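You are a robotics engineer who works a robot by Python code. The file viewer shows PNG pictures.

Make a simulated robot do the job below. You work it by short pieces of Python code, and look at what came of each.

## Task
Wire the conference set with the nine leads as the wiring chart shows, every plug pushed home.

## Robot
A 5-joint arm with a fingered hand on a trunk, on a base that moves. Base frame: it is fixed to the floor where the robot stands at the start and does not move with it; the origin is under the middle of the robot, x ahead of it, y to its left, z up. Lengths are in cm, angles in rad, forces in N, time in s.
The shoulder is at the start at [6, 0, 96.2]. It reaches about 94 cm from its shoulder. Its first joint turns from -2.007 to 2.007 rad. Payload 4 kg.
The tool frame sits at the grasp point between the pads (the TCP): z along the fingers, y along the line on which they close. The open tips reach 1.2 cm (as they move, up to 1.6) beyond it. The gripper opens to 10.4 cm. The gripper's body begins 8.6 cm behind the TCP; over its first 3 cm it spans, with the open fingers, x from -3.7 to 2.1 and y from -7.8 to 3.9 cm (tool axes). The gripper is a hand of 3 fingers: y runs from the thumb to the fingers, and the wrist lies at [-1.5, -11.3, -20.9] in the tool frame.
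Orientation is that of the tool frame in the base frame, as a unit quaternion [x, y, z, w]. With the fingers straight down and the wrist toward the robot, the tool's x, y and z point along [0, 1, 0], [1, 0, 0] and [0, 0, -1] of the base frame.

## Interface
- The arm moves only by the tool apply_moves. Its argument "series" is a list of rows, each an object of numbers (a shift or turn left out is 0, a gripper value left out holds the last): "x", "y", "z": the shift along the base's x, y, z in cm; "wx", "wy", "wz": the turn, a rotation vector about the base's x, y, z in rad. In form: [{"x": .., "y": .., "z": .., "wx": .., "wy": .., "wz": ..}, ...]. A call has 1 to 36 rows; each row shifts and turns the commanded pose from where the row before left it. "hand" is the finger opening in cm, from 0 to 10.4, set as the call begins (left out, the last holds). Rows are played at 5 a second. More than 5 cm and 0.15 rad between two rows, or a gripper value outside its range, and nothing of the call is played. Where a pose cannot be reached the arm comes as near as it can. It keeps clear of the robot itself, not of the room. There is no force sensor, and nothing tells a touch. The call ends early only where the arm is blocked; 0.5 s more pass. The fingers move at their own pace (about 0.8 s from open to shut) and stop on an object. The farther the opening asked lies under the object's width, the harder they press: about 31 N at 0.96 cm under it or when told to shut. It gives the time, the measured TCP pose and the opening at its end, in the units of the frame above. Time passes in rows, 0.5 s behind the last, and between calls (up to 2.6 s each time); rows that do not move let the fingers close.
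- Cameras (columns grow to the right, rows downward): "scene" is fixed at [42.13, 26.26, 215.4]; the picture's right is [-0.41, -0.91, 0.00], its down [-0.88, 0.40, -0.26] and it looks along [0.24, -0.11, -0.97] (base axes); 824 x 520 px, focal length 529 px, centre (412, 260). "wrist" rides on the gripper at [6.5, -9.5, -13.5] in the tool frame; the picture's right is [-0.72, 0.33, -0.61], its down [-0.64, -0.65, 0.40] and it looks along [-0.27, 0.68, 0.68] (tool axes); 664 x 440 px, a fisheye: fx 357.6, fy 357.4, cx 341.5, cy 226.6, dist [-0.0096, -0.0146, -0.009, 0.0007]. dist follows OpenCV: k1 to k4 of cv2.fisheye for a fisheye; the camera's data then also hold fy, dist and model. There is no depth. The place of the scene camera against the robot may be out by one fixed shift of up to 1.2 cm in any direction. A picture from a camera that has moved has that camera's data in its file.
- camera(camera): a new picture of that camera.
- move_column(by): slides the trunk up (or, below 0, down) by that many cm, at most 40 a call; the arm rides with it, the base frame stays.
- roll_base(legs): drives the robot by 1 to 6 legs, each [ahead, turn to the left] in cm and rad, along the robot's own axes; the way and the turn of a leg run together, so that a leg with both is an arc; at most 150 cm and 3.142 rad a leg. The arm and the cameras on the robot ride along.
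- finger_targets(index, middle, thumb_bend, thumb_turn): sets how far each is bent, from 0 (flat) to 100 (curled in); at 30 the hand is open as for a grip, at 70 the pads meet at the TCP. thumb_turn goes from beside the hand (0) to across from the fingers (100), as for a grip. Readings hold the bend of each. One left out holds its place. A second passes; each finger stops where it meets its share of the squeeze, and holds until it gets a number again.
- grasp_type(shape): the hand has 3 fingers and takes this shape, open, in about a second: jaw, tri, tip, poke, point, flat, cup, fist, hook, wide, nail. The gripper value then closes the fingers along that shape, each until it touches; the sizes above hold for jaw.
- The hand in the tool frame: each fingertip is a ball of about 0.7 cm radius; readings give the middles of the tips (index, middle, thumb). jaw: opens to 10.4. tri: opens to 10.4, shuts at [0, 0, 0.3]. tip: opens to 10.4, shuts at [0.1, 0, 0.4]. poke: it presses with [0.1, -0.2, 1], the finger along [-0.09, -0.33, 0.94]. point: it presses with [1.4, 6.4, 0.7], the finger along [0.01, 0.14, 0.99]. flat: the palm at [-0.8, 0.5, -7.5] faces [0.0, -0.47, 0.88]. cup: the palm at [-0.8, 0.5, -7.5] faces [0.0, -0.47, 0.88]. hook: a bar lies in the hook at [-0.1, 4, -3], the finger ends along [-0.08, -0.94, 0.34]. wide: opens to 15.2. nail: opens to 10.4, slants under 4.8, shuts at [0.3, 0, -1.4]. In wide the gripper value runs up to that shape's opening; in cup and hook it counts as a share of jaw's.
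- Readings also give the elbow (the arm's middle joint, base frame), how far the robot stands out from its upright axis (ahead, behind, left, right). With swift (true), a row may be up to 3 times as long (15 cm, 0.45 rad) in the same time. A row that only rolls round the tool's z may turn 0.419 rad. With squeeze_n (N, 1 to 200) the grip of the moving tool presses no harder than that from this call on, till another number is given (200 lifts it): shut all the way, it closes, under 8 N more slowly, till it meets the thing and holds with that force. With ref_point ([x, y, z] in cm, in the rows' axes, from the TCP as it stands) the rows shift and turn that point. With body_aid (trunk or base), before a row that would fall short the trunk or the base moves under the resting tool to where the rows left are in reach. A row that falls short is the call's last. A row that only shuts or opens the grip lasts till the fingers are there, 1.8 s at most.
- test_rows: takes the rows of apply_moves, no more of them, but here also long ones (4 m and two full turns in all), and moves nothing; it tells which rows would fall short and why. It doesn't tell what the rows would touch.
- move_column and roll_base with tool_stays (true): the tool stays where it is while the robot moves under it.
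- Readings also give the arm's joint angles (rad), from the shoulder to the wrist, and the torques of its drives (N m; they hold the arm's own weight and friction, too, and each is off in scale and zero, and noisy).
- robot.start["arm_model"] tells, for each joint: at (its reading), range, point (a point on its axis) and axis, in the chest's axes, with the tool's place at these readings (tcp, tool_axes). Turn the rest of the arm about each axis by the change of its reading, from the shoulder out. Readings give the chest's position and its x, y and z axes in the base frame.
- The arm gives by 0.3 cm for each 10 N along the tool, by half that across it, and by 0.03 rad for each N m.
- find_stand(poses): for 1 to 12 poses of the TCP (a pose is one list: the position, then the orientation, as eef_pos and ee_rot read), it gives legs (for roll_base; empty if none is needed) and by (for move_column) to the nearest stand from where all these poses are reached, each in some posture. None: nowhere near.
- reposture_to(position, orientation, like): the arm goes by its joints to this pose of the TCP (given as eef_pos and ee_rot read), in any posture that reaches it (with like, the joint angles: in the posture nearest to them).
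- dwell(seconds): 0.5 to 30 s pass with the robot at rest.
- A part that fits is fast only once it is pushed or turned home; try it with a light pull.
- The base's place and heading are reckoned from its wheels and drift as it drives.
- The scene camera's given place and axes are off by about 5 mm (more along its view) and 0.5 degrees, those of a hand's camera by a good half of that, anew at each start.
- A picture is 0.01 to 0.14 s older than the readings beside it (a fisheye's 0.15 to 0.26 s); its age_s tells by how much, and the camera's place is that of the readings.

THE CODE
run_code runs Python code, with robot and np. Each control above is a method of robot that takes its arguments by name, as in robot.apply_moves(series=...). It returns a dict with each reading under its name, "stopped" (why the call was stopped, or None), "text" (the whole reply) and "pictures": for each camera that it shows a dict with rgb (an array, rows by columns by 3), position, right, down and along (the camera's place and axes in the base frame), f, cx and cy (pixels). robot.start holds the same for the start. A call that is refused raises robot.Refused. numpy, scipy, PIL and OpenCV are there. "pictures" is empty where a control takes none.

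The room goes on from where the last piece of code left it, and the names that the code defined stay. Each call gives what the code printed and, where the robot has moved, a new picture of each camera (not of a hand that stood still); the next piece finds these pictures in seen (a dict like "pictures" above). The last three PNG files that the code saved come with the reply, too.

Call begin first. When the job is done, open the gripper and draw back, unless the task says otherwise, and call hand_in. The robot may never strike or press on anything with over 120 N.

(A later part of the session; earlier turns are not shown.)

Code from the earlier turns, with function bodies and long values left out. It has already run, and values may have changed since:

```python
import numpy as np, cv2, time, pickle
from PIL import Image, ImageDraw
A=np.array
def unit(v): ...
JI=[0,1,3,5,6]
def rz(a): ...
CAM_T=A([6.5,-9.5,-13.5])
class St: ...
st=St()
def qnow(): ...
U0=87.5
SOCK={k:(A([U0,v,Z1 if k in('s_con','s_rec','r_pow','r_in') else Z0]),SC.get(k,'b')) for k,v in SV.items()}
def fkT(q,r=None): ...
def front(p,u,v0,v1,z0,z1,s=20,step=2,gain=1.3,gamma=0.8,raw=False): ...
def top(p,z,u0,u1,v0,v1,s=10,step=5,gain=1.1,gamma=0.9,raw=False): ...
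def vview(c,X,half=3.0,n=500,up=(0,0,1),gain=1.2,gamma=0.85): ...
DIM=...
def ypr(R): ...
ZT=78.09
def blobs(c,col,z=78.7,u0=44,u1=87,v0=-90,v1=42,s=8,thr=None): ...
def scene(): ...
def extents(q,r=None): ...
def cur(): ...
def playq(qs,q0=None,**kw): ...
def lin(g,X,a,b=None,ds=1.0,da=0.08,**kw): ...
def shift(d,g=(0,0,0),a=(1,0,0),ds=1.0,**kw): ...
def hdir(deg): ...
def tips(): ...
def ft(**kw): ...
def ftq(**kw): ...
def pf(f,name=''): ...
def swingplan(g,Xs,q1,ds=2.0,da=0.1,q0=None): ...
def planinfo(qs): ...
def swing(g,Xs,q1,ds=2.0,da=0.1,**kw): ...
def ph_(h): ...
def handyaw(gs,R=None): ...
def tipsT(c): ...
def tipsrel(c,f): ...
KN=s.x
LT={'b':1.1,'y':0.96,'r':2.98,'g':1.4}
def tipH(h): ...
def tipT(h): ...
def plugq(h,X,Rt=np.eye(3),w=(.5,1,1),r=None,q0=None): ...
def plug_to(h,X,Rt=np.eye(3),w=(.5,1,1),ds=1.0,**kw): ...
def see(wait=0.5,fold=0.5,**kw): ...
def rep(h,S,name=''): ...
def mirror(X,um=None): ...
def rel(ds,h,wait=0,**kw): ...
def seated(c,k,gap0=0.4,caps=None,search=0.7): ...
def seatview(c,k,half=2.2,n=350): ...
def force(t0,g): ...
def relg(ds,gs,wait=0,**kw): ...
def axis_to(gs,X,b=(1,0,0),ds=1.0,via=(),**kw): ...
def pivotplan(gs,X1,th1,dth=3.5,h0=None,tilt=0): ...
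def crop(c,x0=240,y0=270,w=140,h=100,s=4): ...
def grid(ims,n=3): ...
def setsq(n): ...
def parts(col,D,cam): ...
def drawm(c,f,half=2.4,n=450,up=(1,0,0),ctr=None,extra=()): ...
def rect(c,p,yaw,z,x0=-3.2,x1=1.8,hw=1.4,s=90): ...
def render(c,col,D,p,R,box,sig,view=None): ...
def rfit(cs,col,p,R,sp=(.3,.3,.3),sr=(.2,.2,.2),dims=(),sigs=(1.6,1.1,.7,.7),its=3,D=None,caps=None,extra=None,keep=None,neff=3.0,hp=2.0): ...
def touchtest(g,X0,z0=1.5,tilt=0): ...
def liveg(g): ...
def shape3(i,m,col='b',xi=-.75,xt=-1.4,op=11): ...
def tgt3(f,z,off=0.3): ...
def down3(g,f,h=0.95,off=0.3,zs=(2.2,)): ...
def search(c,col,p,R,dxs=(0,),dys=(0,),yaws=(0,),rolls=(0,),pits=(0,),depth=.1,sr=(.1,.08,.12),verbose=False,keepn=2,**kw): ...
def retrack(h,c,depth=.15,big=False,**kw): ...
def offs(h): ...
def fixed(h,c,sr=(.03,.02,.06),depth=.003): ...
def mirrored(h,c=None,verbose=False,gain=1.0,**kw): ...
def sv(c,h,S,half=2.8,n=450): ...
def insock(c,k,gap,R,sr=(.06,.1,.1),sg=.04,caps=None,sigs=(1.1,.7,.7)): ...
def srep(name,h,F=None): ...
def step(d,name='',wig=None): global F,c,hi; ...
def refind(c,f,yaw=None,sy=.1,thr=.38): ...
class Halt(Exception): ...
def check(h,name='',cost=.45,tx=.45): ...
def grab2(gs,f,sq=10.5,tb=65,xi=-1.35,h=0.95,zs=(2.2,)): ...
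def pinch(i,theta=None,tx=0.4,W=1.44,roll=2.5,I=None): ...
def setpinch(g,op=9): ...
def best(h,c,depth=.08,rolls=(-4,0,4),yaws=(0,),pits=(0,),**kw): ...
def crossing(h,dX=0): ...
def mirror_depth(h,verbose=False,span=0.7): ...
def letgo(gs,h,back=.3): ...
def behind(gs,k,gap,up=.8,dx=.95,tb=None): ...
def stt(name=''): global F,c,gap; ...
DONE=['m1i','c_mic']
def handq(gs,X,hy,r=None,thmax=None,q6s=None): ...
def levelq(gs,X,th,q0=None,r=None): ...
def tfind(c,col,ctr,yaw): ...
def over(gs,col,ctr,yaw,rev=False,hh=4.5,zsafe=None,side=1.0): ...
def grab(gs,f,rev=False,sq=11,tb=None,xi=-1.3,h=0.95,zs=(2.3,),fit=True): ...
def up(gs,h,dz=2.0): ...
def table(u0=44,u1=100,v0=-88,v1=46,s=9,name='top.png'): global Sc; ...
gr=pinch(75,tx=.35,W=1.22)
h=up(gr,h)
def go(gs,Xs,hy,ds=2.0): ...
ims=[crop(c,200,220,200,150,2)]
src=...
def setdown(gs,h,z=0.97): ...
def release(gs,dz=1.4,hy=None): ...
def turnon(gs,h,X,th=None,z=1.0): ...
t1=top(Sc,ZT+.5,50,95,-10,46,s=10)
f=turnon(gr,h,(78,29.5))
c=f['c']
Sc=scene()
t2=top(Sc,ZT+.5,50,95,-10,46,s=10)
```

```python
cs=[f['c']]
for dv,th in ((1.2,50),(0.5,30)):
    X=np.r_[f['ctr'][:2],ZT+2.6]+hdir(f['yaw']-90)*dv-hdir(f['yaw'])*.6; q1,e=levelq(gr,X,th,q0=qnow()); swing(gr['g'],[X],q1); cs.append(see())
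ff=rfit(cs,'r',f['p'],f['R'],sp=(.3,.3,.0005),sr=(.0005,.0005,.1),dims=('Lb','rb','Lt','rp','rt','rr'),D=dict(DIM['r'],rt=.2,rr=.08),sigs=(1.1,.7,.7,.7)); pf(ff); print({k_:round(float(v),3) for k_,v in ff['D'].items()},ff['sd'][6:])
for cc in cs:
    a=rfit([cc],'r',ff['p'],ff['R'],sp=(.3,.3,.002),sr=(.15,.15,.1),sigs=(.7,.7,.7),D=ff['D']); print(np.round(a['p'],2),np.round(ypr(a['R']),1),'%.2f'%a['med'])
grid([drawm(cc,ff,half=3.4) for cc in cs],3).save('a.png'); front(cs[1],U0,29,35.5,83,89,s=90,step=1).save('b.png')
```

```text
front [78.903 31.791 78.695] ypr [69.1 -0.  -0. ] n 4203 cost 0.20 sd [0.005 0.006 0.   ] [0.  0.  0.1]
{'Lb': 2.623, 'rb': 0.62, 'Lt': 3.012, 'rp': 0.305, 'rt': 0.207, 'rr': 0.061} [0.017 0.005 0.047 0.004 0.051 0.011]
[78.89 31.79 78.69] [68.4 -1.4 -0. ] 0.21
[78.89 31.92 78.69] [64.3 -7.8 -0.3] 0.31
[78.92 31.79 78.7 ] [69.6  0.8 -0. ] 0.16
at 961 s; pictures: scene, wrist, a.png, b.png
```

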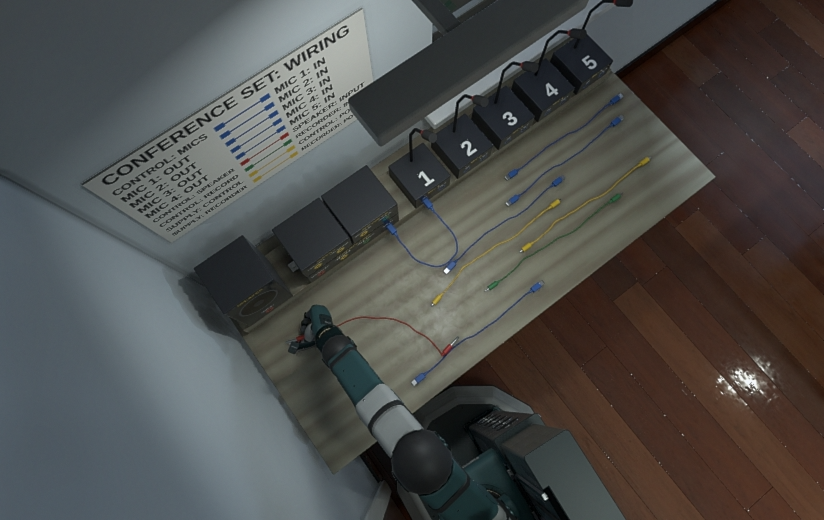

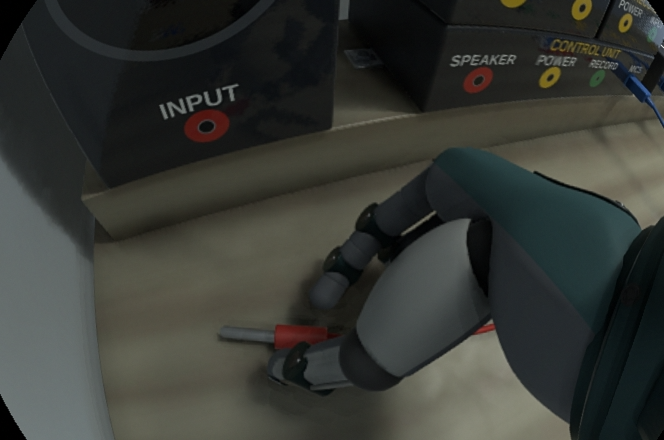

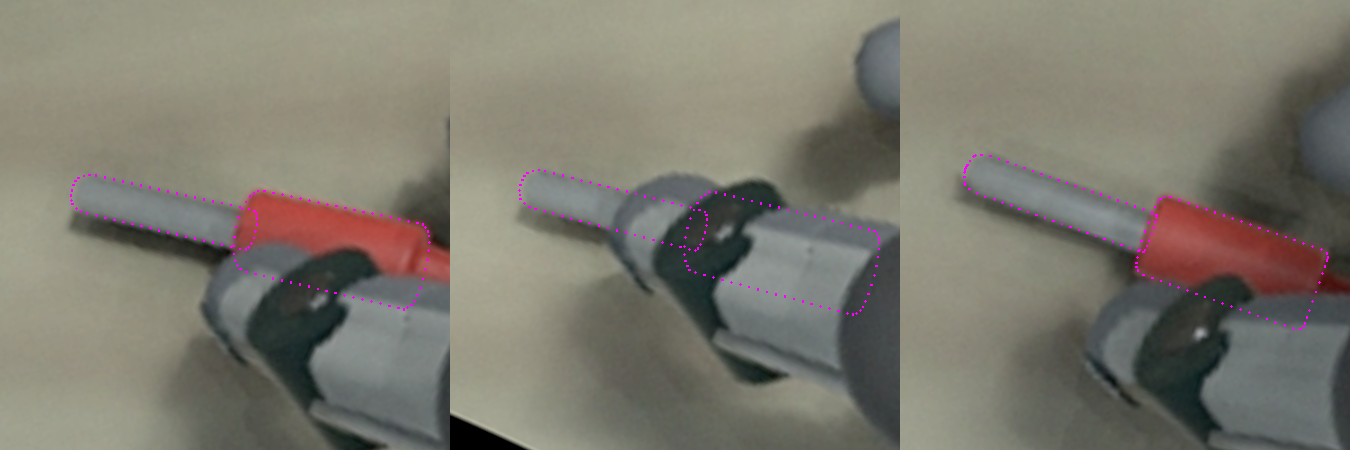

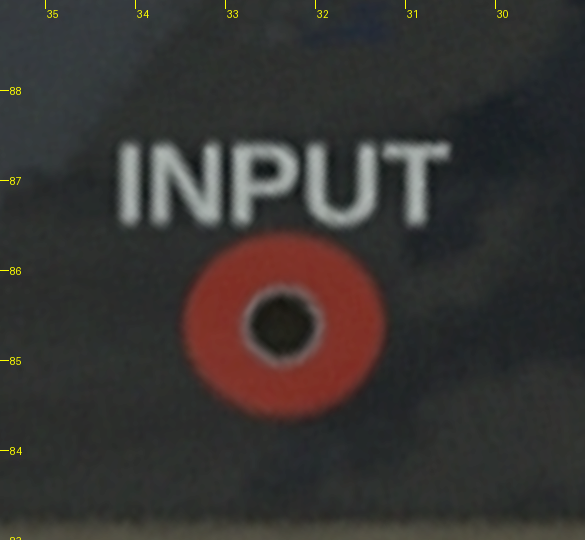

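```python
DIM['r']=dict(Lb=2.6,rb=.62,Lt=3.01,rp=.305,rt=.2,rr=.06); LT['r']=3.01
f=refind(cs[-1],f); h=grab(gr,f,sq=9.5,h=0.9); ims=[drawm(h['c'],h,half=3.6)]; check(h,cost=.6)
P,R=cur(); G=P+R@gr['g']; playq(pivotplan(gr,A([G[0]+1.0,G[1]+.3,ZT+.92]),45)); c=see(); y=c['R']@gr['y']; yw=np.degrees(np.arctan2(y[1],y[0]))+90; G=c['P']+c['R']@gr['g']; print(G,yw)
p=G+hdir(yw+8)*1.35; p[2]=ZT+.62; h=search(c,'r',p,rz(np.radians(yw+8)),yaws=(-8,0,8),dxs=(-.3,.2),pits=(0,8),depth=.08); h['tx']=gr['tx']; ph_(h); print(h['p'],st.r['fingertips']); ims.append(drawm(c,h,half=3.6))
h=up(gr,h); ims.append(drawm(h['c'],h,half=3.6)); print(h['p']); grid(ims,3).save('a.png')
```

```text
down: yaw 68.1 mismatch 0.0 lean 12.6 I,T [[-1.36, -1.57, 0.4], [-1.37, 2.13, 0.57]] F [ 0.5  0.2 -0.5] cost 0.14
  held: tip [ 4.491 -1.033  1.382] axis [0.967 0.055 0.247] theta 14.4 side 22.0 ypr [67.1 -1.1 -0. ] cost 0.20 I,M,T [[-1.29, -1.02, 0.47], [-3.97, -2.08, 5.13], [-1.39, 1.19, 0.03]]
[79.438 30.877 79.028] 36.670762758426775
  held: tip [ 2.964 -0.722  3.477] axis [0.604 0.23  0.763] theta 52.8 side 20.2 ypr [33.1 -6.8 -0.1] cost 0.20 I,M,T [[-1.2, -1.47, 0.11], [-6.33, -2.65, 2.17], [-1.14, 0.74, 0.01]]
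[80.419 31.794 78.726] [[0.51, -0.3, -0.23], [-0.94, -0.71, -5.67], [0.47, -2.39, 0.52]]
  held: tip [ 3.213 -0.385  3.249] axis [0.638 0.219 0.738] theta 50.3 side 20.4 ypr [33.3 -4.4 -0. ] cost 0.22 I,M,T [[-1.26, -1.07, 0.03], [-6.3, -2.23, 2.31], [-1.19, 1.15, -0.08]]
[80.666 31.483 80.606]
at 973 s; pictures: scene, wrist, a.png
```

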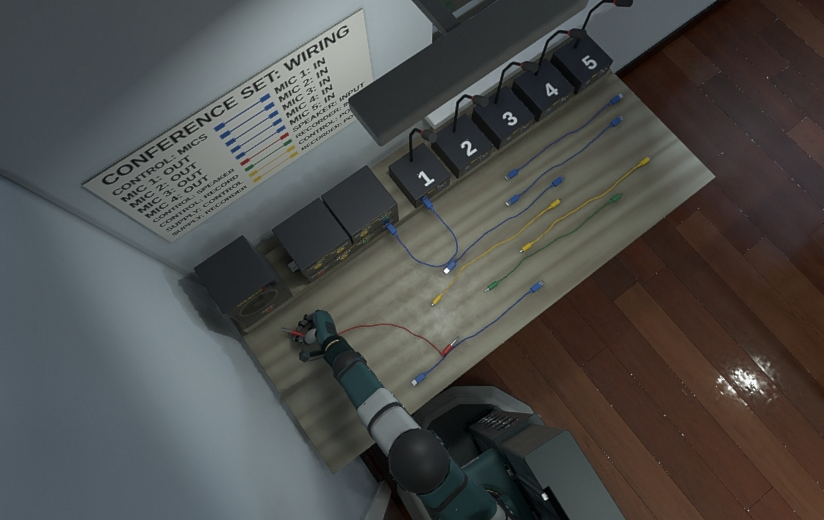

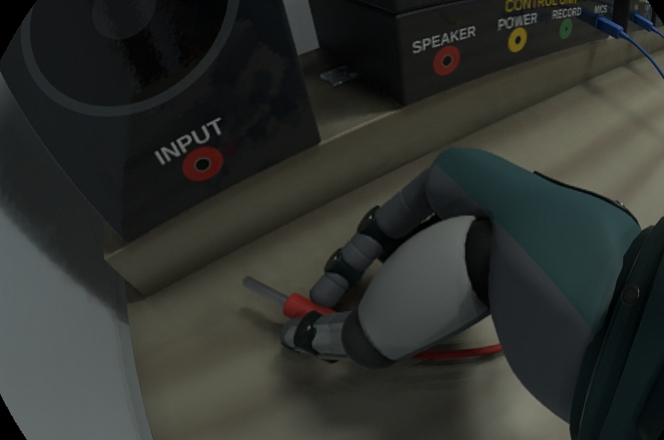

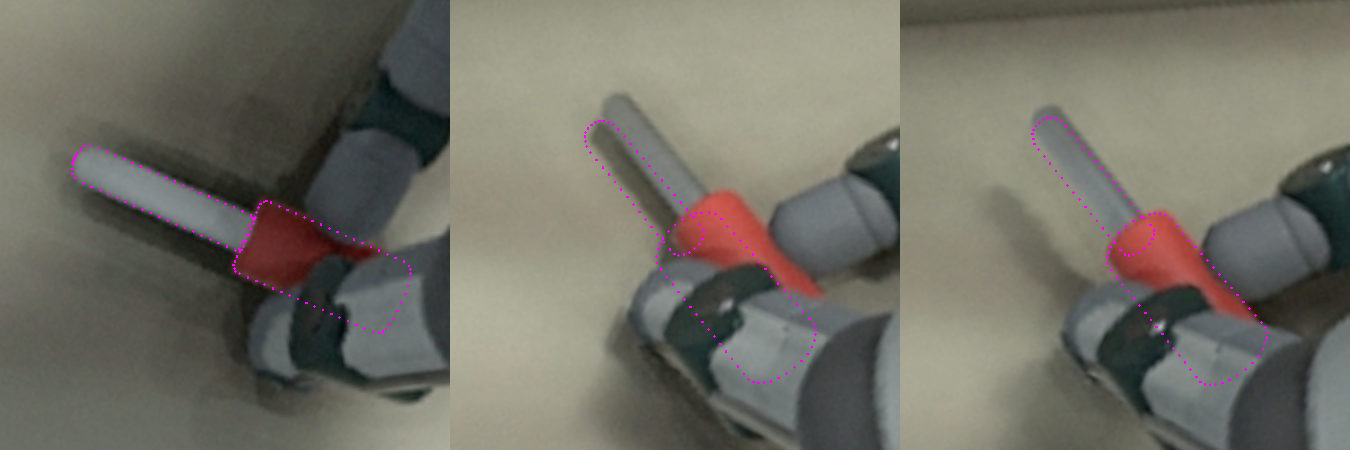

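```python
c=h['c']; h=best(h,c,pits=(0,5,10),yaws=(0,-3),keepn=4,verbose=True,depth=.03); k='spk'; S=SOCK[k][0]
q1,e,o=plugq(h,S-A([2.5,0,0]),q0=qnow()); P1,R1=fkT(q1); print(q1[JI],e,'cam',P1+R1@CAM_T,'knuckle',P1+R1@KN,'tilt',np.degrees(np.arcsin((R1@gr['y'])[2])),extents(q1))
q2=plugq(h,S+A([3,0,0]),q0=q1)[0]; P2,R2=fkT(q2); print('cam',P2+R2@CAM_T,extents(q2))
swing(tipH(h),[A([83.5,33,84]),S-A([2.5,0,0])],q1,ds=.8); c=see(); h=best(h,c,pits=(0,5,-5),keepn=3,verbose=True,depth=.03); rep(h,S); sv(c,h,S,half=4.5,n=600).save('a.png')
```

```text
held: tip [ 3.572 -0.484  3.011] axis [0.737 0.174 0.653] theta 42.0 side 20.7 ypr [34.4  3.5 -0.6] cost 0.19 I,M,T [[-1.33, -1.02, 0.17], [-6.02, -2.12, 3.11], [-1.23, 1.2, 0.08]]
  held: tip [ 3.573 -0.486  3.005] axis [0.737 0.174 0.653] theta 42.2 side 21.1 ypr [34.4  3.5 -0.1] cost 0.19 I,M,T [[-1.33, -1.02, 0.18], [-6.02, -2.09, 3.12], [-1.23, 1.2, 0.06]]
  held: tip [ 3.462 -0.416  3.079] axis [0.706 0.198 0.68 ] theta 44.9 side 20.4 ypr [33.5  0.9 -0.3] cost 0.20 I,M,T [[-1.3, -1.04, 0.12], [-6.11, -2.19, 2.85], [-1.23, 1.18, 0.02]]
  held: tip [ 3.467 -0.417  3.08 ] axis [0.707 0.196 0.679] theta 44.9 side 20.6 ypr [33.6  1.  -0. ] cost 0.20 I,M,T [[-1.31, -1.03, 0.13], [-6.11, -2.17, 2.87], [-1.24, 1.18, 0.02]]
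[1.304 0.477 1.941 0.037 2.107] 3.2420980436429894e-11 cam [ 74.809  26.824 100.502] knuckle [78.487 28.452 83.468] tilt -34.92322221232648 (np.float64(81.23352488688025), np.float64(81.82422980941226), np.float64(35.92379904579709))
cam [ 80.309  26.996 100.564] (np.float64(81.28336782667353), np.float64(87.32422978839296), np.float64(35.9519622830212))
  held: tip [ 3.453 -0.39   3.079] axis [0.706 0.206 0.677] theta 45.0 side 19.8 ypr [ 0.2 -2.9 34.5] cost 0.19 I,M,T [[-1.29, -1.05, 0.13], [-6.08, -2.26, 2.86], [-1.24, 1.17, 0.04]]
  held: tip [ 3.454 -0.391  3.077] axis [0.707 0.206 0.677] theta 44.9 side 19.8 ypr [ 0.2 -2.9 34.5] cost 0.19 I,M,T [[-1.29, -1.05, 0.13], [-6.08, -2.26, 2.85], [-1.24, 1.17, 0.04]]
  held: tip [ 3.453 -0.385  3.084] axis [0.707 0.206 0.676] theta 44.9 side 19.9 ypr [ 0.2 -2.8 34.6] cost 0.19 I,M,T [[-1.3, -1.05, 0.14], [-6.08, -2.25, 2.87], [-1.25, 1.17, 0.05]]
 tip-socket [-2.51  0.06 -0.13] ypr [ 0.2 -2.8 34.6] tipH [ 3.45 -0.38  3.08] cost 0.19 tq [  0.79 -10.7   -4.65  -1.11] rings 1
at 976 s; pictures: scene, wrist, a.png
```

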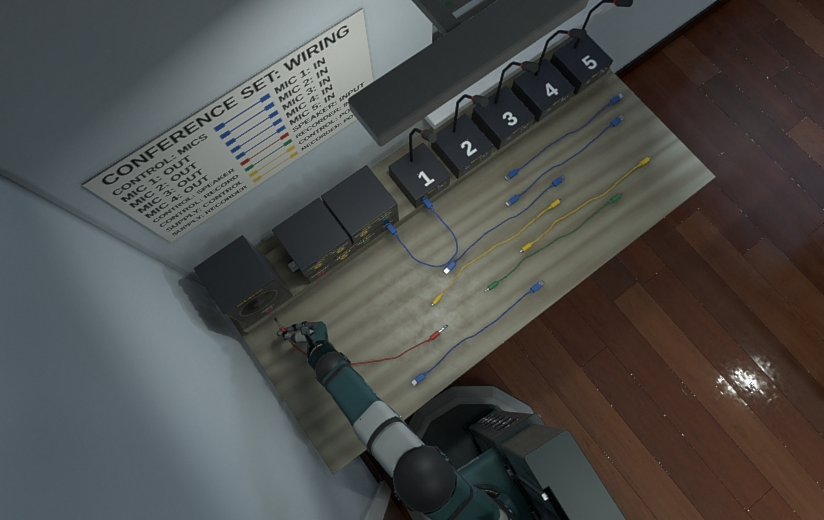

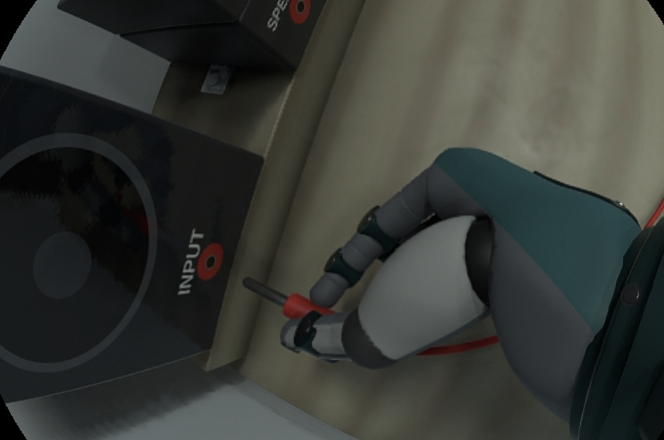

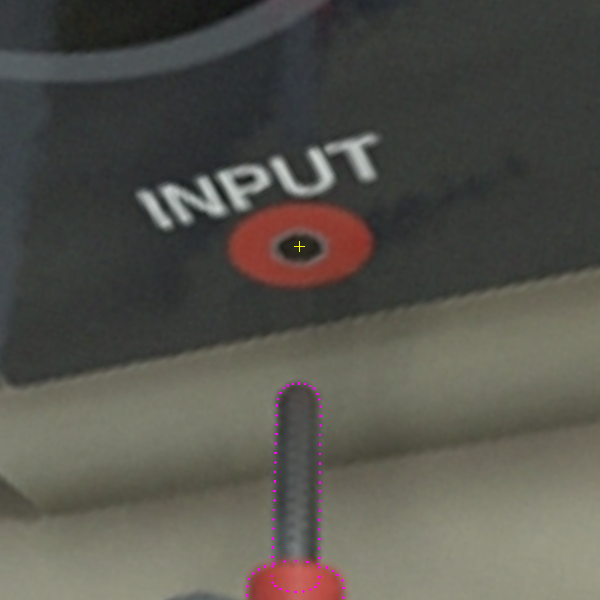

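```python
plug_to(h,S-A([.7,0,0]),ds=.5); c=see(); h=fixed(h,c,sr=(.03,.05,.06)); rep(h,S); print(crossing(h)-S)
h2=mirrored(h,verbose=True,sr=(.03,.08,.06)); rep(h2,S); ph_(h2)
Xm=mirror(h2['p']); I,pr=vview(c,Xm,3.5,500,(1,0,0),3.0,.8); d=ImageDraw.Draw(I)
for hh_,colr in((h,(0,255,0)),(h2,(255,0,255))):
    for x_ in (0,-2.6):
        for a in np.linspace(0,2*np.pi,24):
            q=pr(mirror(hh_['p']+hh_['R']@A([x_,.62*np.cos(a),.62*np.sin(a)]))); d.point([q[0],q[1]],fill=colr); d.point([q[0]+1,q[1]],fill=colr)
grid([sv(c,h2,S,half=4,n=500),I],2).save('a.png')
```

```text
tip-socket [-0.69  0.01  0.16] ypr [ 0.3  0.7 35.1] tipH [ 3.46 -0.42  3.09] cost 0.21 tq [  0.76 -11.17  -4.72  -1.11] rings 2
[ 0.02  -1.368  3.822]
   mirror e 0.18 contrast 16 text -1 at z 89.08 [ 1 -1  0  3  4  6  9 12 13 13 12  8  2 -1 -3 -4 -4 -4 -4 -4 -5]
 tip-socket [-0.6   0.04  0.09] ypr [-0.3  2.2 35.1] tipH [ 3.48 -0.37  3.19] cost 0.22 tq [  0.76 -11.17  -4.72  -1.11] rings 2
  held: tip [ 3.479 -0.372  3.194] axis [0.728 0.182 0.661] theta 42.9 side 20.6 ypr [-0.3  2.2 35.1] cost 0.22 I,M,T [[-1.4, -0.99, 0.33], [-6.13, -2.1, 3.2], [-1.32, 1.23, 0.23]]
at 978 s; pictures: scene, wrist, a.png
```

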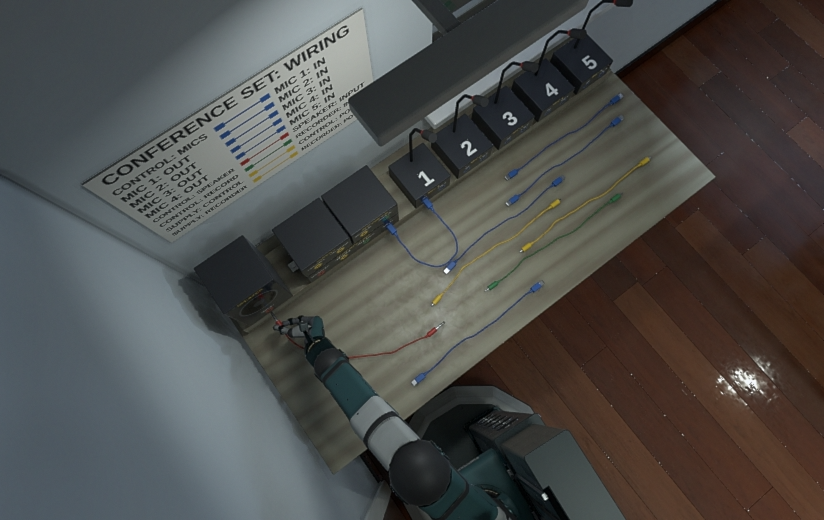

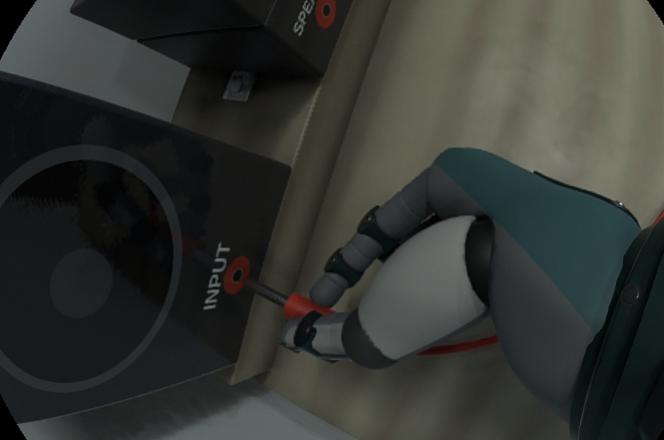

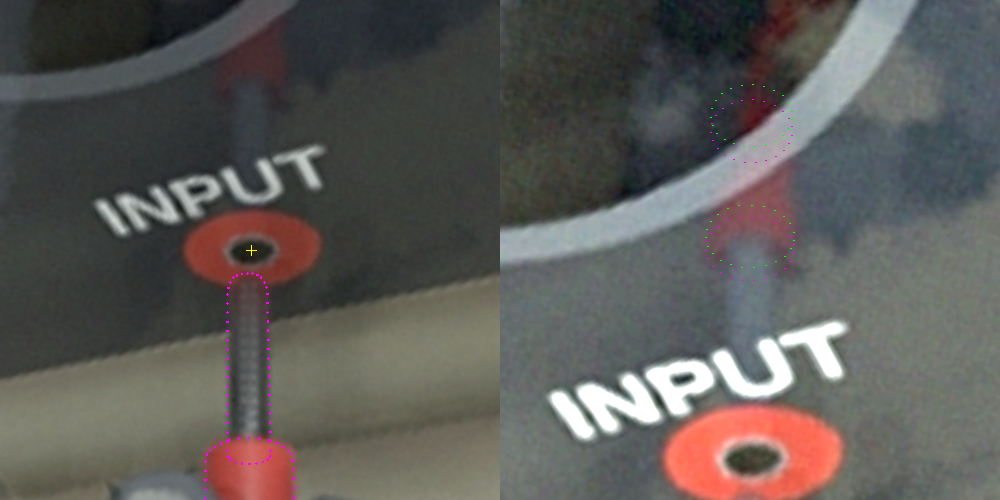

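```python
h=h2; h['tx']=gr['tx']; plug_to(h,S-A([.35,0,0]),ds=.2); c=see(); h=fixed(h,c,sr=(.03,.01,.06)); rep(h,S); ims=[sv(c,h,S,half=3,n=400)]
d=S-tipT(h); rel([[0.1,d[1],d[2]],[0.1,0,0]],h); c=see(); t0=tq(); hh=fixed(h,c,sr=(.03,.01,.06)); rep(hh,S); ims.append(sv(c,hh,S,half=3,n=400))
for j in range(3):
    rel([[0.22,0,0]],h); c=see(); F=force(t0,tipH(h)); hi=insock(c,k,U0-(c['P']+c['R']@h['ph'])[0],c['R']@h['Rh']); srep(j,hi,F); ims.append(sv(c,hi,S,half=3,n=400))
    if F[0]>2.2: break
grid(ims[-4:],4).save('a.png')
```

```text
tip-socket [-0.26 -0.01 -0.12] ypr [-0.1  0.  34.3] tipH [ 3.5  -0.38  3.18] cost 0.21 tq [  0.79 -11.32  -4.7   -1.1 ] rings 2
 tip-socket [-0.11 -0.01  0.12] ypr [-0.5  1.9 34.4] tipH [ 3.58 -0.43  3.14] cost 0.26 tq [  0.84 -11.34  -4.77  -1.11] rings 2
0 gap 2.89 ypr [-0.4 -0.1 34.3] cost 0.20 I,T [[-1.41, -0.99, 0.35], [-1.33, 1.23, 0.26]] [-0.  -0.   0.3]
1 gap 2.66 ypr [ 0.   0.1 34.3] cost 0.24 I,T [[-1.43, -0.97, 0.38], [-1.34, 1.25, 0.29]] [-0.2 -0.   0.3]
2 gap 2.40 ypr [-0.2  1.4 34.3] cost 0.19 I,T [[-1.46, -0.95, 0.47], [-1.35, 1.27, 0.37]] [-0.1 -0.   0.3]
at 984 s; pictures: scene, wrist, a.png
```

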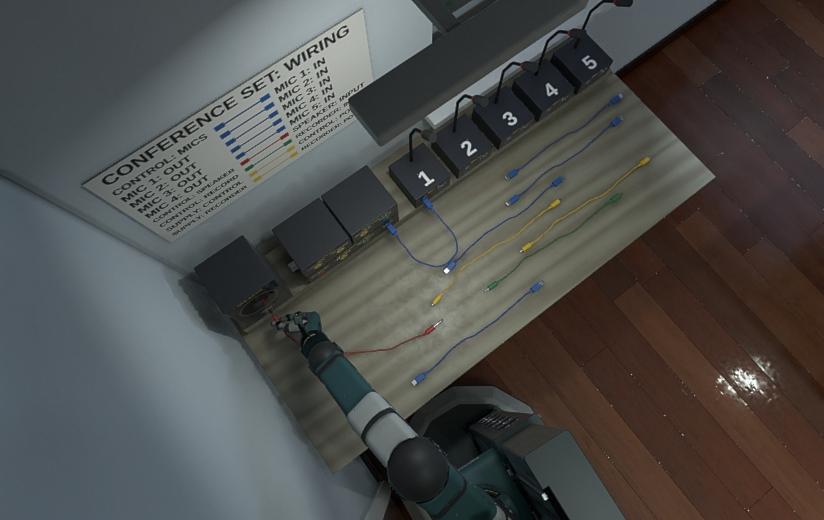

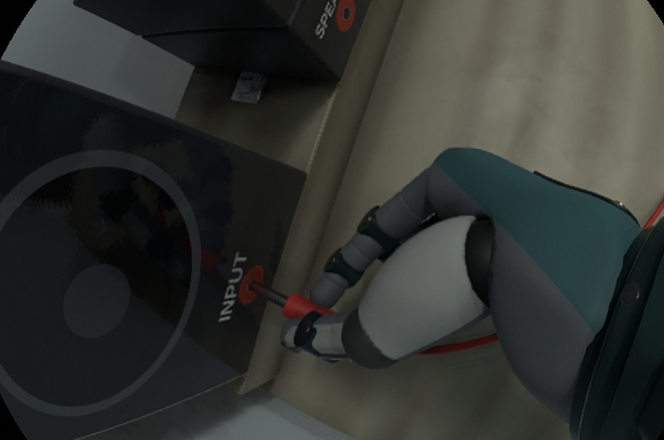

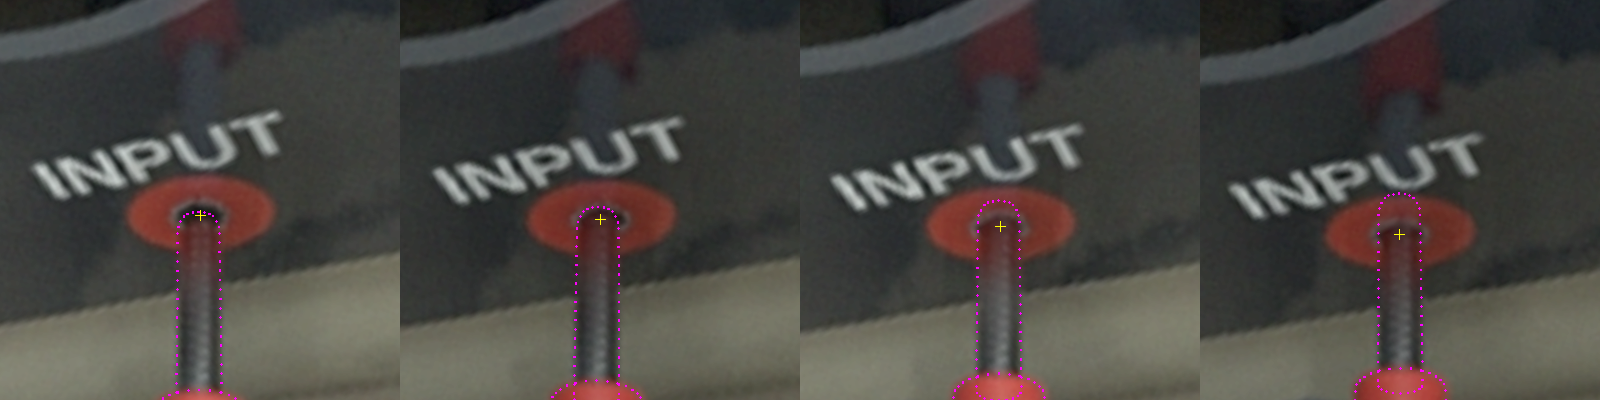

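```python
src='''
def feed(h,k,hi,t0,step=.5,n=8,fmax=6.5,ims=None):
    S=SOCK[k][0]
    for j in range(n):
        yw,pt,_=np.radians(ypr(hi['R'])); L=hi['gap']+1.3
        rel([[min(step,hi['gap']+.35),np.clip(yw*L*.5,-.1,.1),np.clip(pt*L*.4,-.08,.08)]],h); c=see(); F=force(t0,tipH(h))
        hi=min([insock(c,k,g0,hi['R']) for g0 in (hi['gap']-.05,max(0,hi['gap']-step*.6),max(0,hi['gap']-step))],key=lambda x:x['med']); srep('feed',hi,F)
        if ims is not None: ims.append(sv(c,hi,S,half=3,n=400))
        T=A(tipsrel(c,hi))
        if F[0]>fmax or hi['gap']<.08 or T[:,0].max()>-.75 or np.abs(ypr(hi['R'])[:2]).max()>10: break
    return hi,F
'''
open('lib54.py','w').write(src); exec(src)
ims=[]; hi,F=feed(h,k,hi,t0,ims=ims); c=hi['c']; print(seated(c,k,hi['gap'],search=.4),st.r['fingertips']); grid(ims[-4:],4).save('a.png')
```

```text
feed gap 1.94 ypr [-0.2  1.5 34.3] cost 0.22 I,T [[-1.44, -0.94, 0.47], [-1.35, 1.28, 0.32]] [0.6 0.1 0.2]
feed gap 1.54 ypr [ 1.3  2.2 34.3] cost 0.21 I,T [[-1.4, -0.92, 0.56], [-1.25, 1.3, 0.41]] [ 2.6 -0.4  0.5]
feed gap 1.14 ypr [-0.9  3.4 34.4] cost 0.21 I,T [[-1.37, -0.91, 0.59], [-1.27, 1.31, 0.43]] [2.7 0.2 0.8]
feed gap 1.09 ypr [-1.7  5.3 34.4] cost 0.27 I,T [[-0.91, -0.87, 0.76], [-1.0, 1.26, 0.66]] [3.3 2.  0.2]
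feed gap 1.01 ypr [-7.1 12.4 35.3] cost 0.27 I,T [[-0.36, -0.85, 1.07], [-0.32, 1.28, 0.96]] [2.8 2.7 0.8]
(1.14832905164283, np.float64(26.75432105644447)) [[0.51, -0.3, -0.23], [-0.94, -0.71, -5.67], [0.42, -2.33, 0.44]]
at 990 s; pictures: scene, wrist, a.png
```

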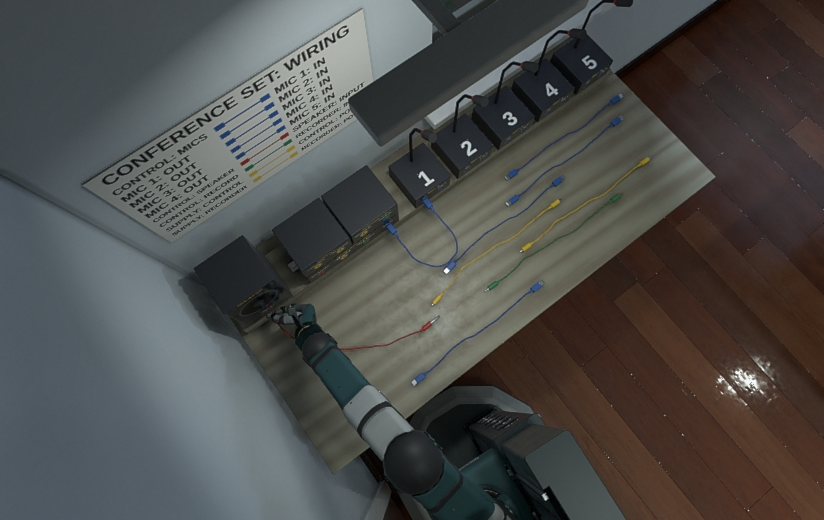

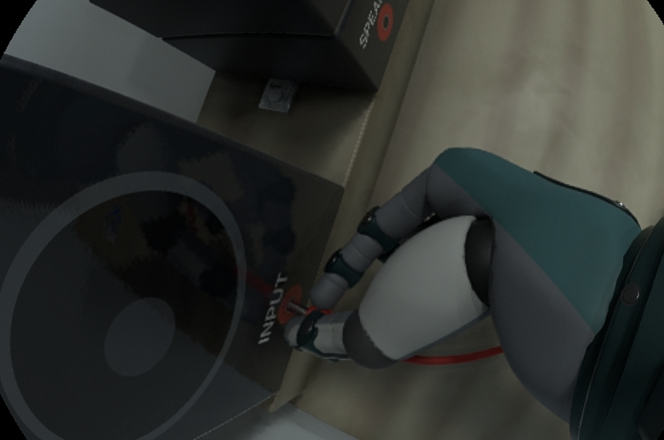

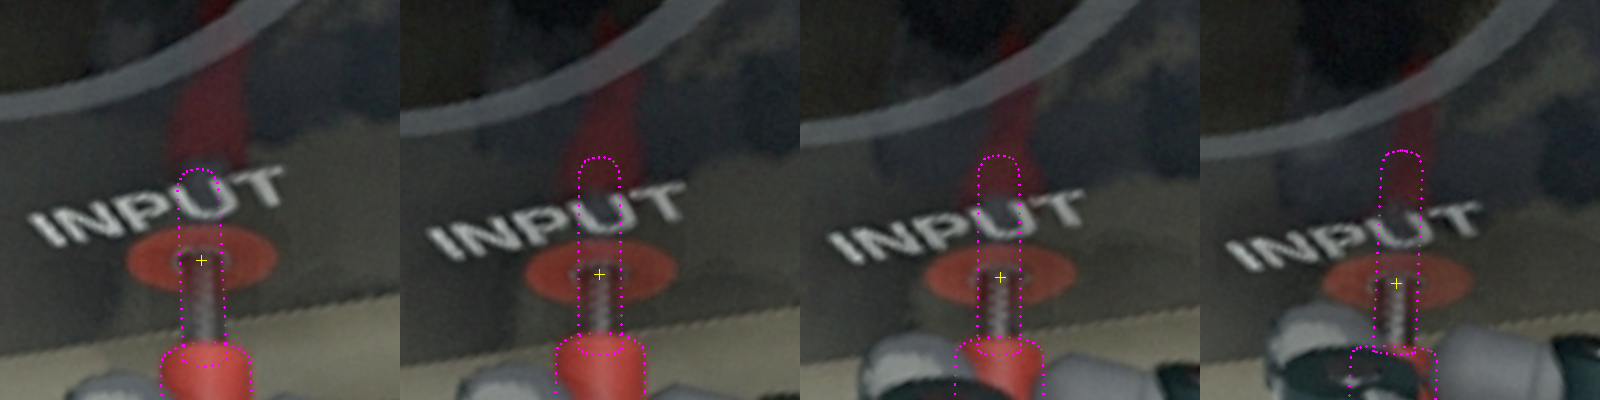

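```python
src='''
def gapof(c,k,g0,search=.5):
    return seated(c,k,g0,search=search)[0]
def flank(gs,k,gap,sag=0.0):
    """let go of a plug that sticks in its socket, and put the two tips on either side of its boot"""
    S,col=SOCK[k]; L=DIM[col]['Lb']; g=dict(gs)
    relg([[-.15,0,0]],gs); setsq(200); ftq(thumb_bend=gs['tb']-8); ftq(index=gs['i'],thumb_turn=gs['turn'],thumb_bend=gs['tb']-7)
    T=tips(); g['g']=(T[0]+T[2])/2; c=see(); X=c['P']+c['R']@g['g']
    lin(g['g'],A([X[0]-.4,S[1],S[2]+.2]),g['d'],ds=.4); axis_to(g,S-A([gap+L+1.3,0,sag-.1]),ds=.6); c=see()
    hi=min([insock(c,k,g0,np.eye(3),sr=(.05,.05,.08)) for g0 in (gap,gap+.2)],key=lambda x:x['med']); srep('free',hi); gap=gapof(c,k,hi['gap'],.35)
    rear=S-A([gap+L,0,sag]); rear[1]-=np.clip(hi['R'][1,0],-.08,.08)*(gap+L)*.7
    y=c['R']@g['y']; y[0]=0; y=unit(y); I=tipsT(c)[0]; d=rear+A([-1.15,0,.08])+y*1.03-I; relg([d*A([1,0,0])+(d-d*A([1,0,0]))*.5,(d-d*A([1,0,0]))*.5],g)
    I=tips()[0]; tb=70+(I[1]-np.sqrt(2.05**2-(I[0]-gs['tx'])**2-(I[2]-.3)**2)+.82)/.1315; ftq(thumb_bend=tb)
    T=tips(); g['g']=(T[0]+T[2])/2; return g,gap
def shove(g,k,gap,n=12,fmax=20,step=.25,show=True):
    S,col=SOCK[k]; L=DIM[col]['Lb']; relg([[.12,0,0]],g); c=see(); t0=tq(); F=np.zeros(3); ims=[seatview(c,k,3.5,350)]; home=0
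    for j in range(n):
        relg([[step if F[0]<12 else .15,-np.clip((F[1]-.1*F[0])*.012,-.04,.04),np.clip(-F[2]*.03,-.04,.08)]],g); c=see(); F=force(t0,g['g']); gap=gapof(c,k,gap-.1,.45); T=tipsT(c)[[0,2]]-S
        if show: print('  push gap %.2f'%gap,'F',np.round(F,1),'mid',np.round(T.mean(0),2),'span %.2f'%np.linalg.norm(T[0]-T[1]))
        ims.append(seatview(c,k,3.5,350))
        if F[0]>fmax or F[2]<-7 or (gap<.1 and F[0]>15) or T[:,0].mean()>-(max(gap,0)+L+.1): break
    grid(ims[-4:],4).save('push.png'); return gap,F
def leave(g,dz=4,back=2.5):
    relg([[-0.4,0,-.03],[-0.3,0,0]],g); ftq(thumb_bend=g['tb']-9); y=cur()[1]@g['y']; n=-(cur()[1]@g['z']); n[0]=0; n=unit(n+A([0,0,.5]))
    relg([y*A([0,.25,.25]),A([-.3,0,0])+n*1.0]+[A([-back/2,0,0])+n*dz/2]*2,g); return see()
'''
open('lib55.py','w').write(src); exec(src)
gb,gap=flank(gr,k,1.1); c=see(); print(gap,np.round(tipsT(c)[[0,2]]-S,2)); seatview(c,k,4,500).save('a.png')
```

```text
free gap 1.16 ypr [-2.   2.8  0. ] cost 0.17 I,T [[-3.82, -1.24, -0.82], [-3.85, 1.19, 1.59]] 
1.169576812878198 [[-4.9  -0.65 -0.64]
 [-4.68  1.02  0.7 ]]
at 1000 s; pictures: scene, wrist, a.png
```

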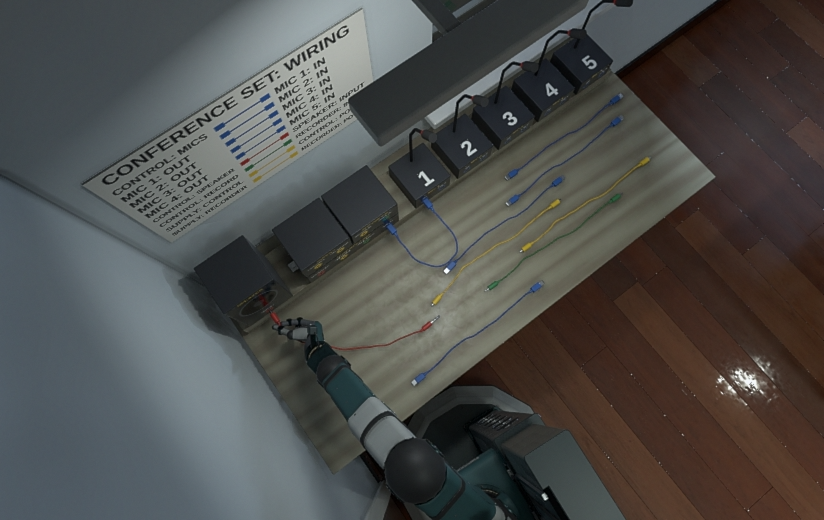

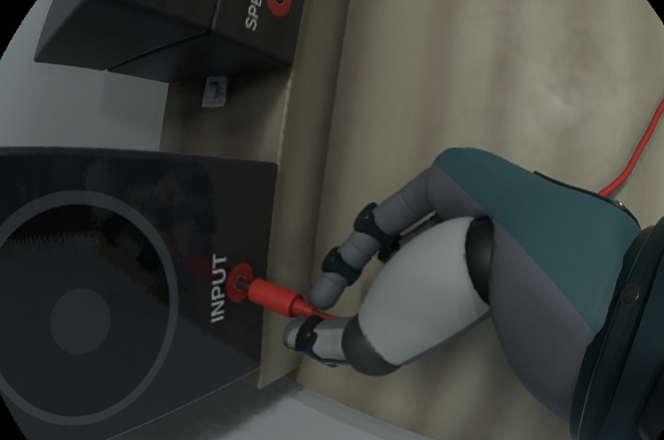

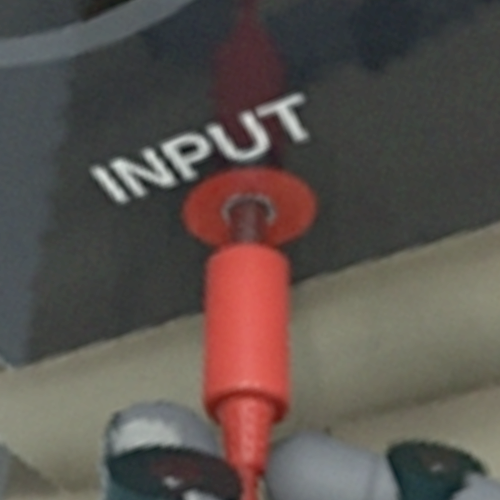

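```python
relg([[0,-.12,-.03]],gb); gap,F=shove(gb,k,gap)
```

```text
push gap 1.17 F [-0.2  0.1 -0. ] mid [-4.5   0.09  0.03] span 2.29
  push gap 1.15 F [ 0.3 -0.1  0.5] mid [-4.12  0.08  0.09] span 2.36
  push gap 1.09 F [ 2.1 -1.   0.1] mid [-3.67  0.12  0.03] span 2.48
at 1005 s; pictures: scene, wrist, push.png
```

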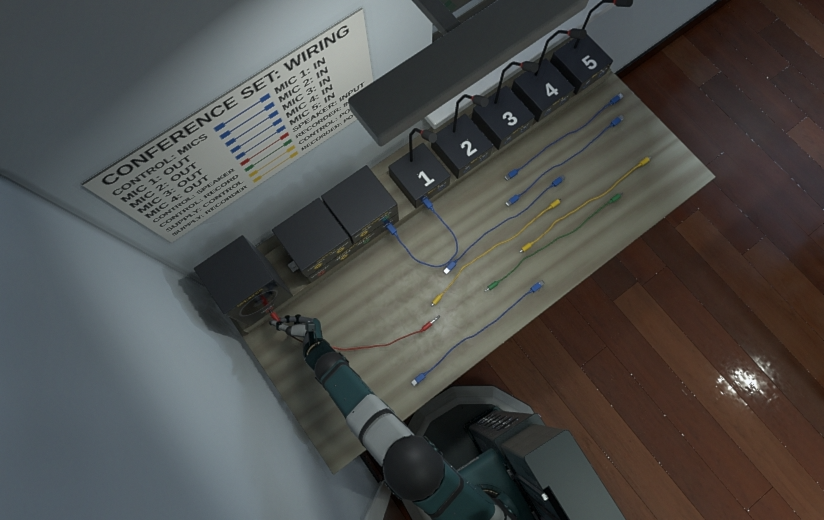

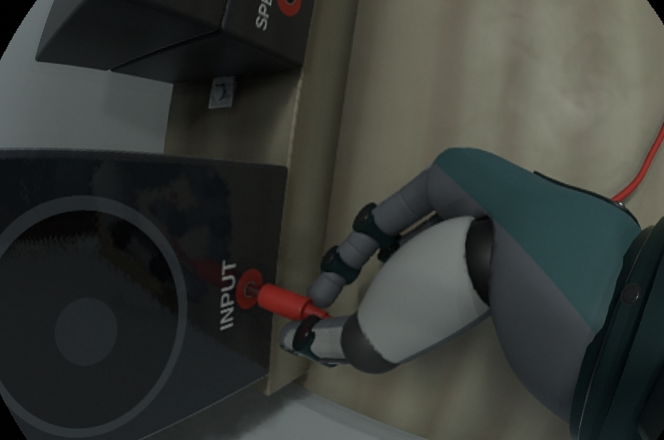

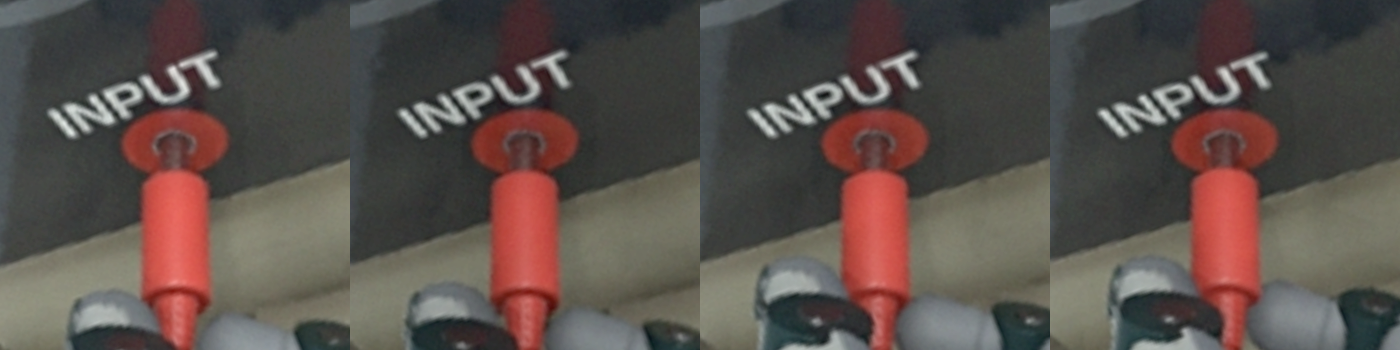

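```python
relg([[-.4,0,0],[-.45,0,0]],gb); c=see(); y=c['R']@gb['y']; y[0]=0; y=unit(y); d=S+y*.93-tipsT(c)[0]; d[0]=0; relg([d],gb); setsq(10); ft(thumb_bend=70); c=see(); T=tips(); gb['g']=(T[0]+T[2])/2
print(np.round(tipsT(c)[[0,2]]-S,2),np.linalg.norm(T[0]-T[2])); gap,F=shove(gb,k,gap)
```

```text
{'thumb_bend': 70} -> [75.0, 100.0, 69.0, 100.0] [[0.52, -0.39, -0.29], [-0.94, -0.71, -5.67], [0.07, -1.75, 0.51]]
[[-4.8  -0.71 -0.6 ]
 [-4.74  0.89  0.04]] 1.7263835031649253
  push gap 1.15 F [ 0.9 -1.9 -1.7] mid [-4.64  0.11 -0.35] span 1.69
  push gap 1.15 F [4.4 0.8 1. ] mid [-4.64  0.09 -0.17] span 1.71
  push gap 1.08 F [ 9.2 -0.6  0.3] mid [-4.47  0.23 -0.22] span 1.61
  push gap 0.94 F [10.7  0.5  0.7] mid [-4.31  0.13 -0.23] span 1.70
  push gap 0.65 F [7.3 1.3 0.9] mid [-3.91  0.23 -0.29] span 1.63
  push gap 0.49 F [7.9 0.9 0.7] mid [-3.79  0.21 -0.26] span 1.63
  push gap 0.22 F [8.4 0.2 0.7] mid [-3.48  0.2  -0.25] span 1.63
  push gap -0.02 F [8.7 0.7 1.7] mid [-3.26  0.18 -0.26] span 1.63
  push gap -0.01 F [13.  -0.2  1.7] mid [-3.35  0.13 -0.25] span 1.85
  push gap -0.30 F [13.9  3.9  2.2] mid [-3.2   0.22 -0.24] span 1.86
  push gap -0.30 F [12.5  1.6  4. ] mid [-3.22  0.28 -0.26] span 1.78
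  push gap -0.29 F [16.4  1.4  2.8] mid [-3.23  0.21 -0.22] span 2.05
at 1023 s; pictures: scene, wrist, push.png
```

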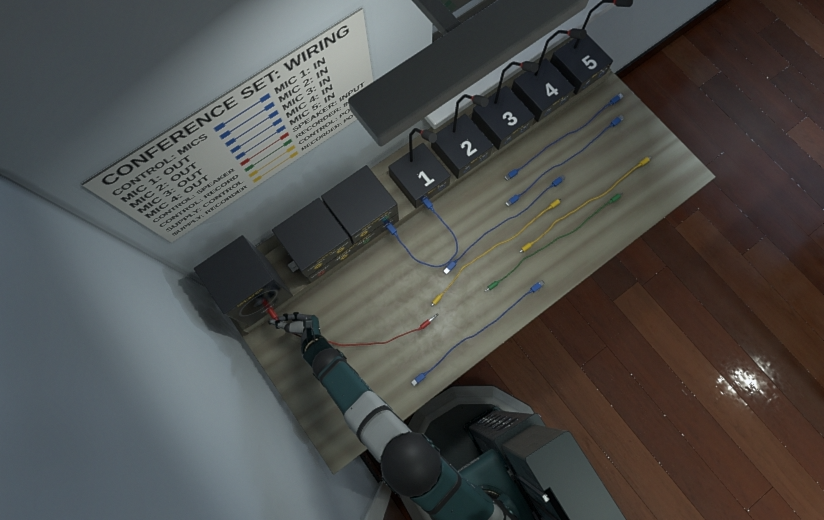

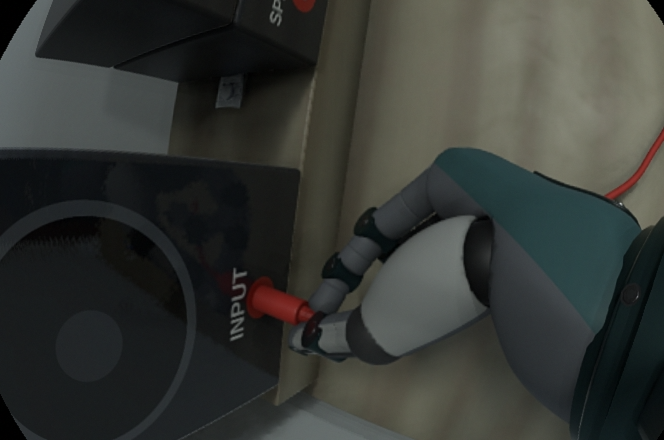

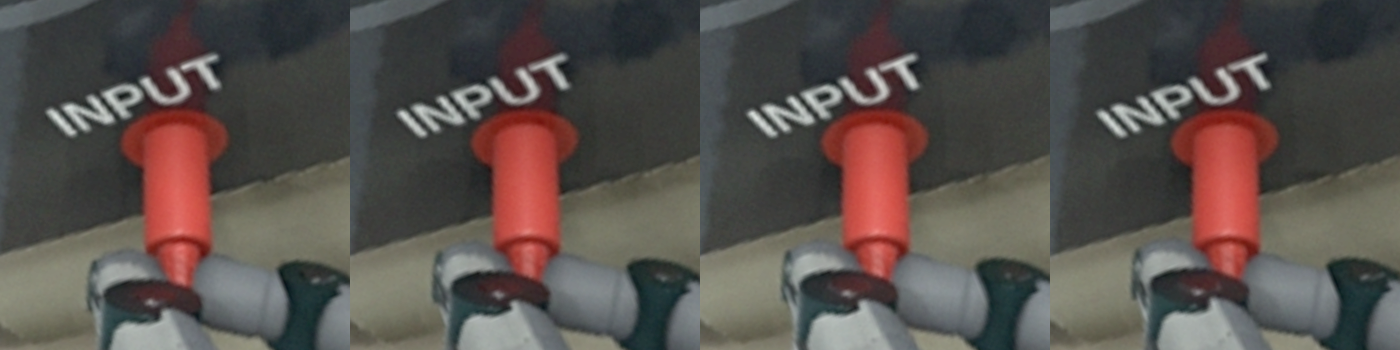

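```python
src='''
def flank(gs,k,gap,sag=0.0):
    """let go of a plug that sticks in its socket, and pinch its boot"""
    S,col=SOCK[k]; L=DIM[col]['Lb']; g=dict(gs)
    relg([[-.15,0,0]],gs); setsq(200); ftq(thumb_bend=gs['tb']-8); ftq(index=gs['i'],thumb_turn=gs['turn'],thumb_bend=gs['tb']-7)
    T=tips(); g['g']=(T[0]+T[2])/2; c=see(); X=c['P']+c['R']@g['g']
    lin(g['g'],A([X[0]-.4,S[1],S[2]+.2]),g['d'],ds=.4); axis_to(g,S-A([gap+L+1.3,0,sag-.1]),ds=.6); c=see()
    hi=min([insock(c,k,g0,np.eye(3),sr=(.05,.05,.08)) for g0 in (gap,gap+.2)],key=lambda x:x['med']); srep('free',hi); gap=gapof(c,k,hi['gap'],.35)
    if hi['med']>.5: sv(c,hi,S,half=4).save('halt.png'); raise Halt('plug not in socket?')
    rear=S-A([gap+L,0,sag]); rear[1]-=np.clip(hi['R'][1,0],-.08,.08)*(gap+L)*.5
    y=c['R']@g['y']; y[0]=0; y=unit(y); n=np.cross(y,[1.,0,0]); n*=np.sign(n[2]); I=tipsT(c)[0]; d=rear+A([-1.05,0,0])+n*.18+y*.97-I; relg([d*A([1,.5,.5]),d*A([0,.5,.5])],g)
    ftq(thumb_bend=gs['tb']+3); setsq(10); ftq(thumb_bend=70); T=tips(); g['g']=(T[0]+T[2])/2; print('  boot span %.2f'%np.linalg.norm(T[0]-T[2])); return g,gap
def leave(g,dz=4,back=2.5):
    relg([[-0.35,0,0]],g); setsq(200); ftq(thumb_bend=g['tb']-9); y=cur()[1]@g['y']; n=-(cur()[1]@g['z']); n[0]=0; n=unit(n+A([0,0,.5]))
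    relg([y*A([0,.4,.4])+A([-.3,0,0]),A([-.3,0,0])+n*1.0]+[A([-back/2,0,0])+n*dz/2]*2,g); return see()
def verify(c,k):
    hi=insock(c,k,0.02,np.eye(3),sr=(.02,.02,.05)); srep('home? '+k,hi); seatview(c,k,2.8,420).save('home.png'); return hi
'''
open('lib56.py','w').write(src); exec(src)
c=leave(gb); verify(c,k); DONE.append('spk'); shift([-4,-3,6],g=gb['g'],a=gb['d'],ds=2); table(48,95,-25,46,12); print(blobs(Sc,'r',u0=50,u1=82,v0=-20,v1=25))
```

```text
home? spk gap -0.02 ypr [-0.6  0.4  0. ] cost 0.15 I,T [[-5.85, -3.31, 3.83], [-5.64, -0.8, 5.87]] 
[(array([65.531, -3.119]), np.float64(100.95872848923891), 0.75), (array([62.619,  3.434]), np.float64(91.44678399521952), 1.21875)]
at 1028 s; pictures: scene, wrist, home.png, top.png
```

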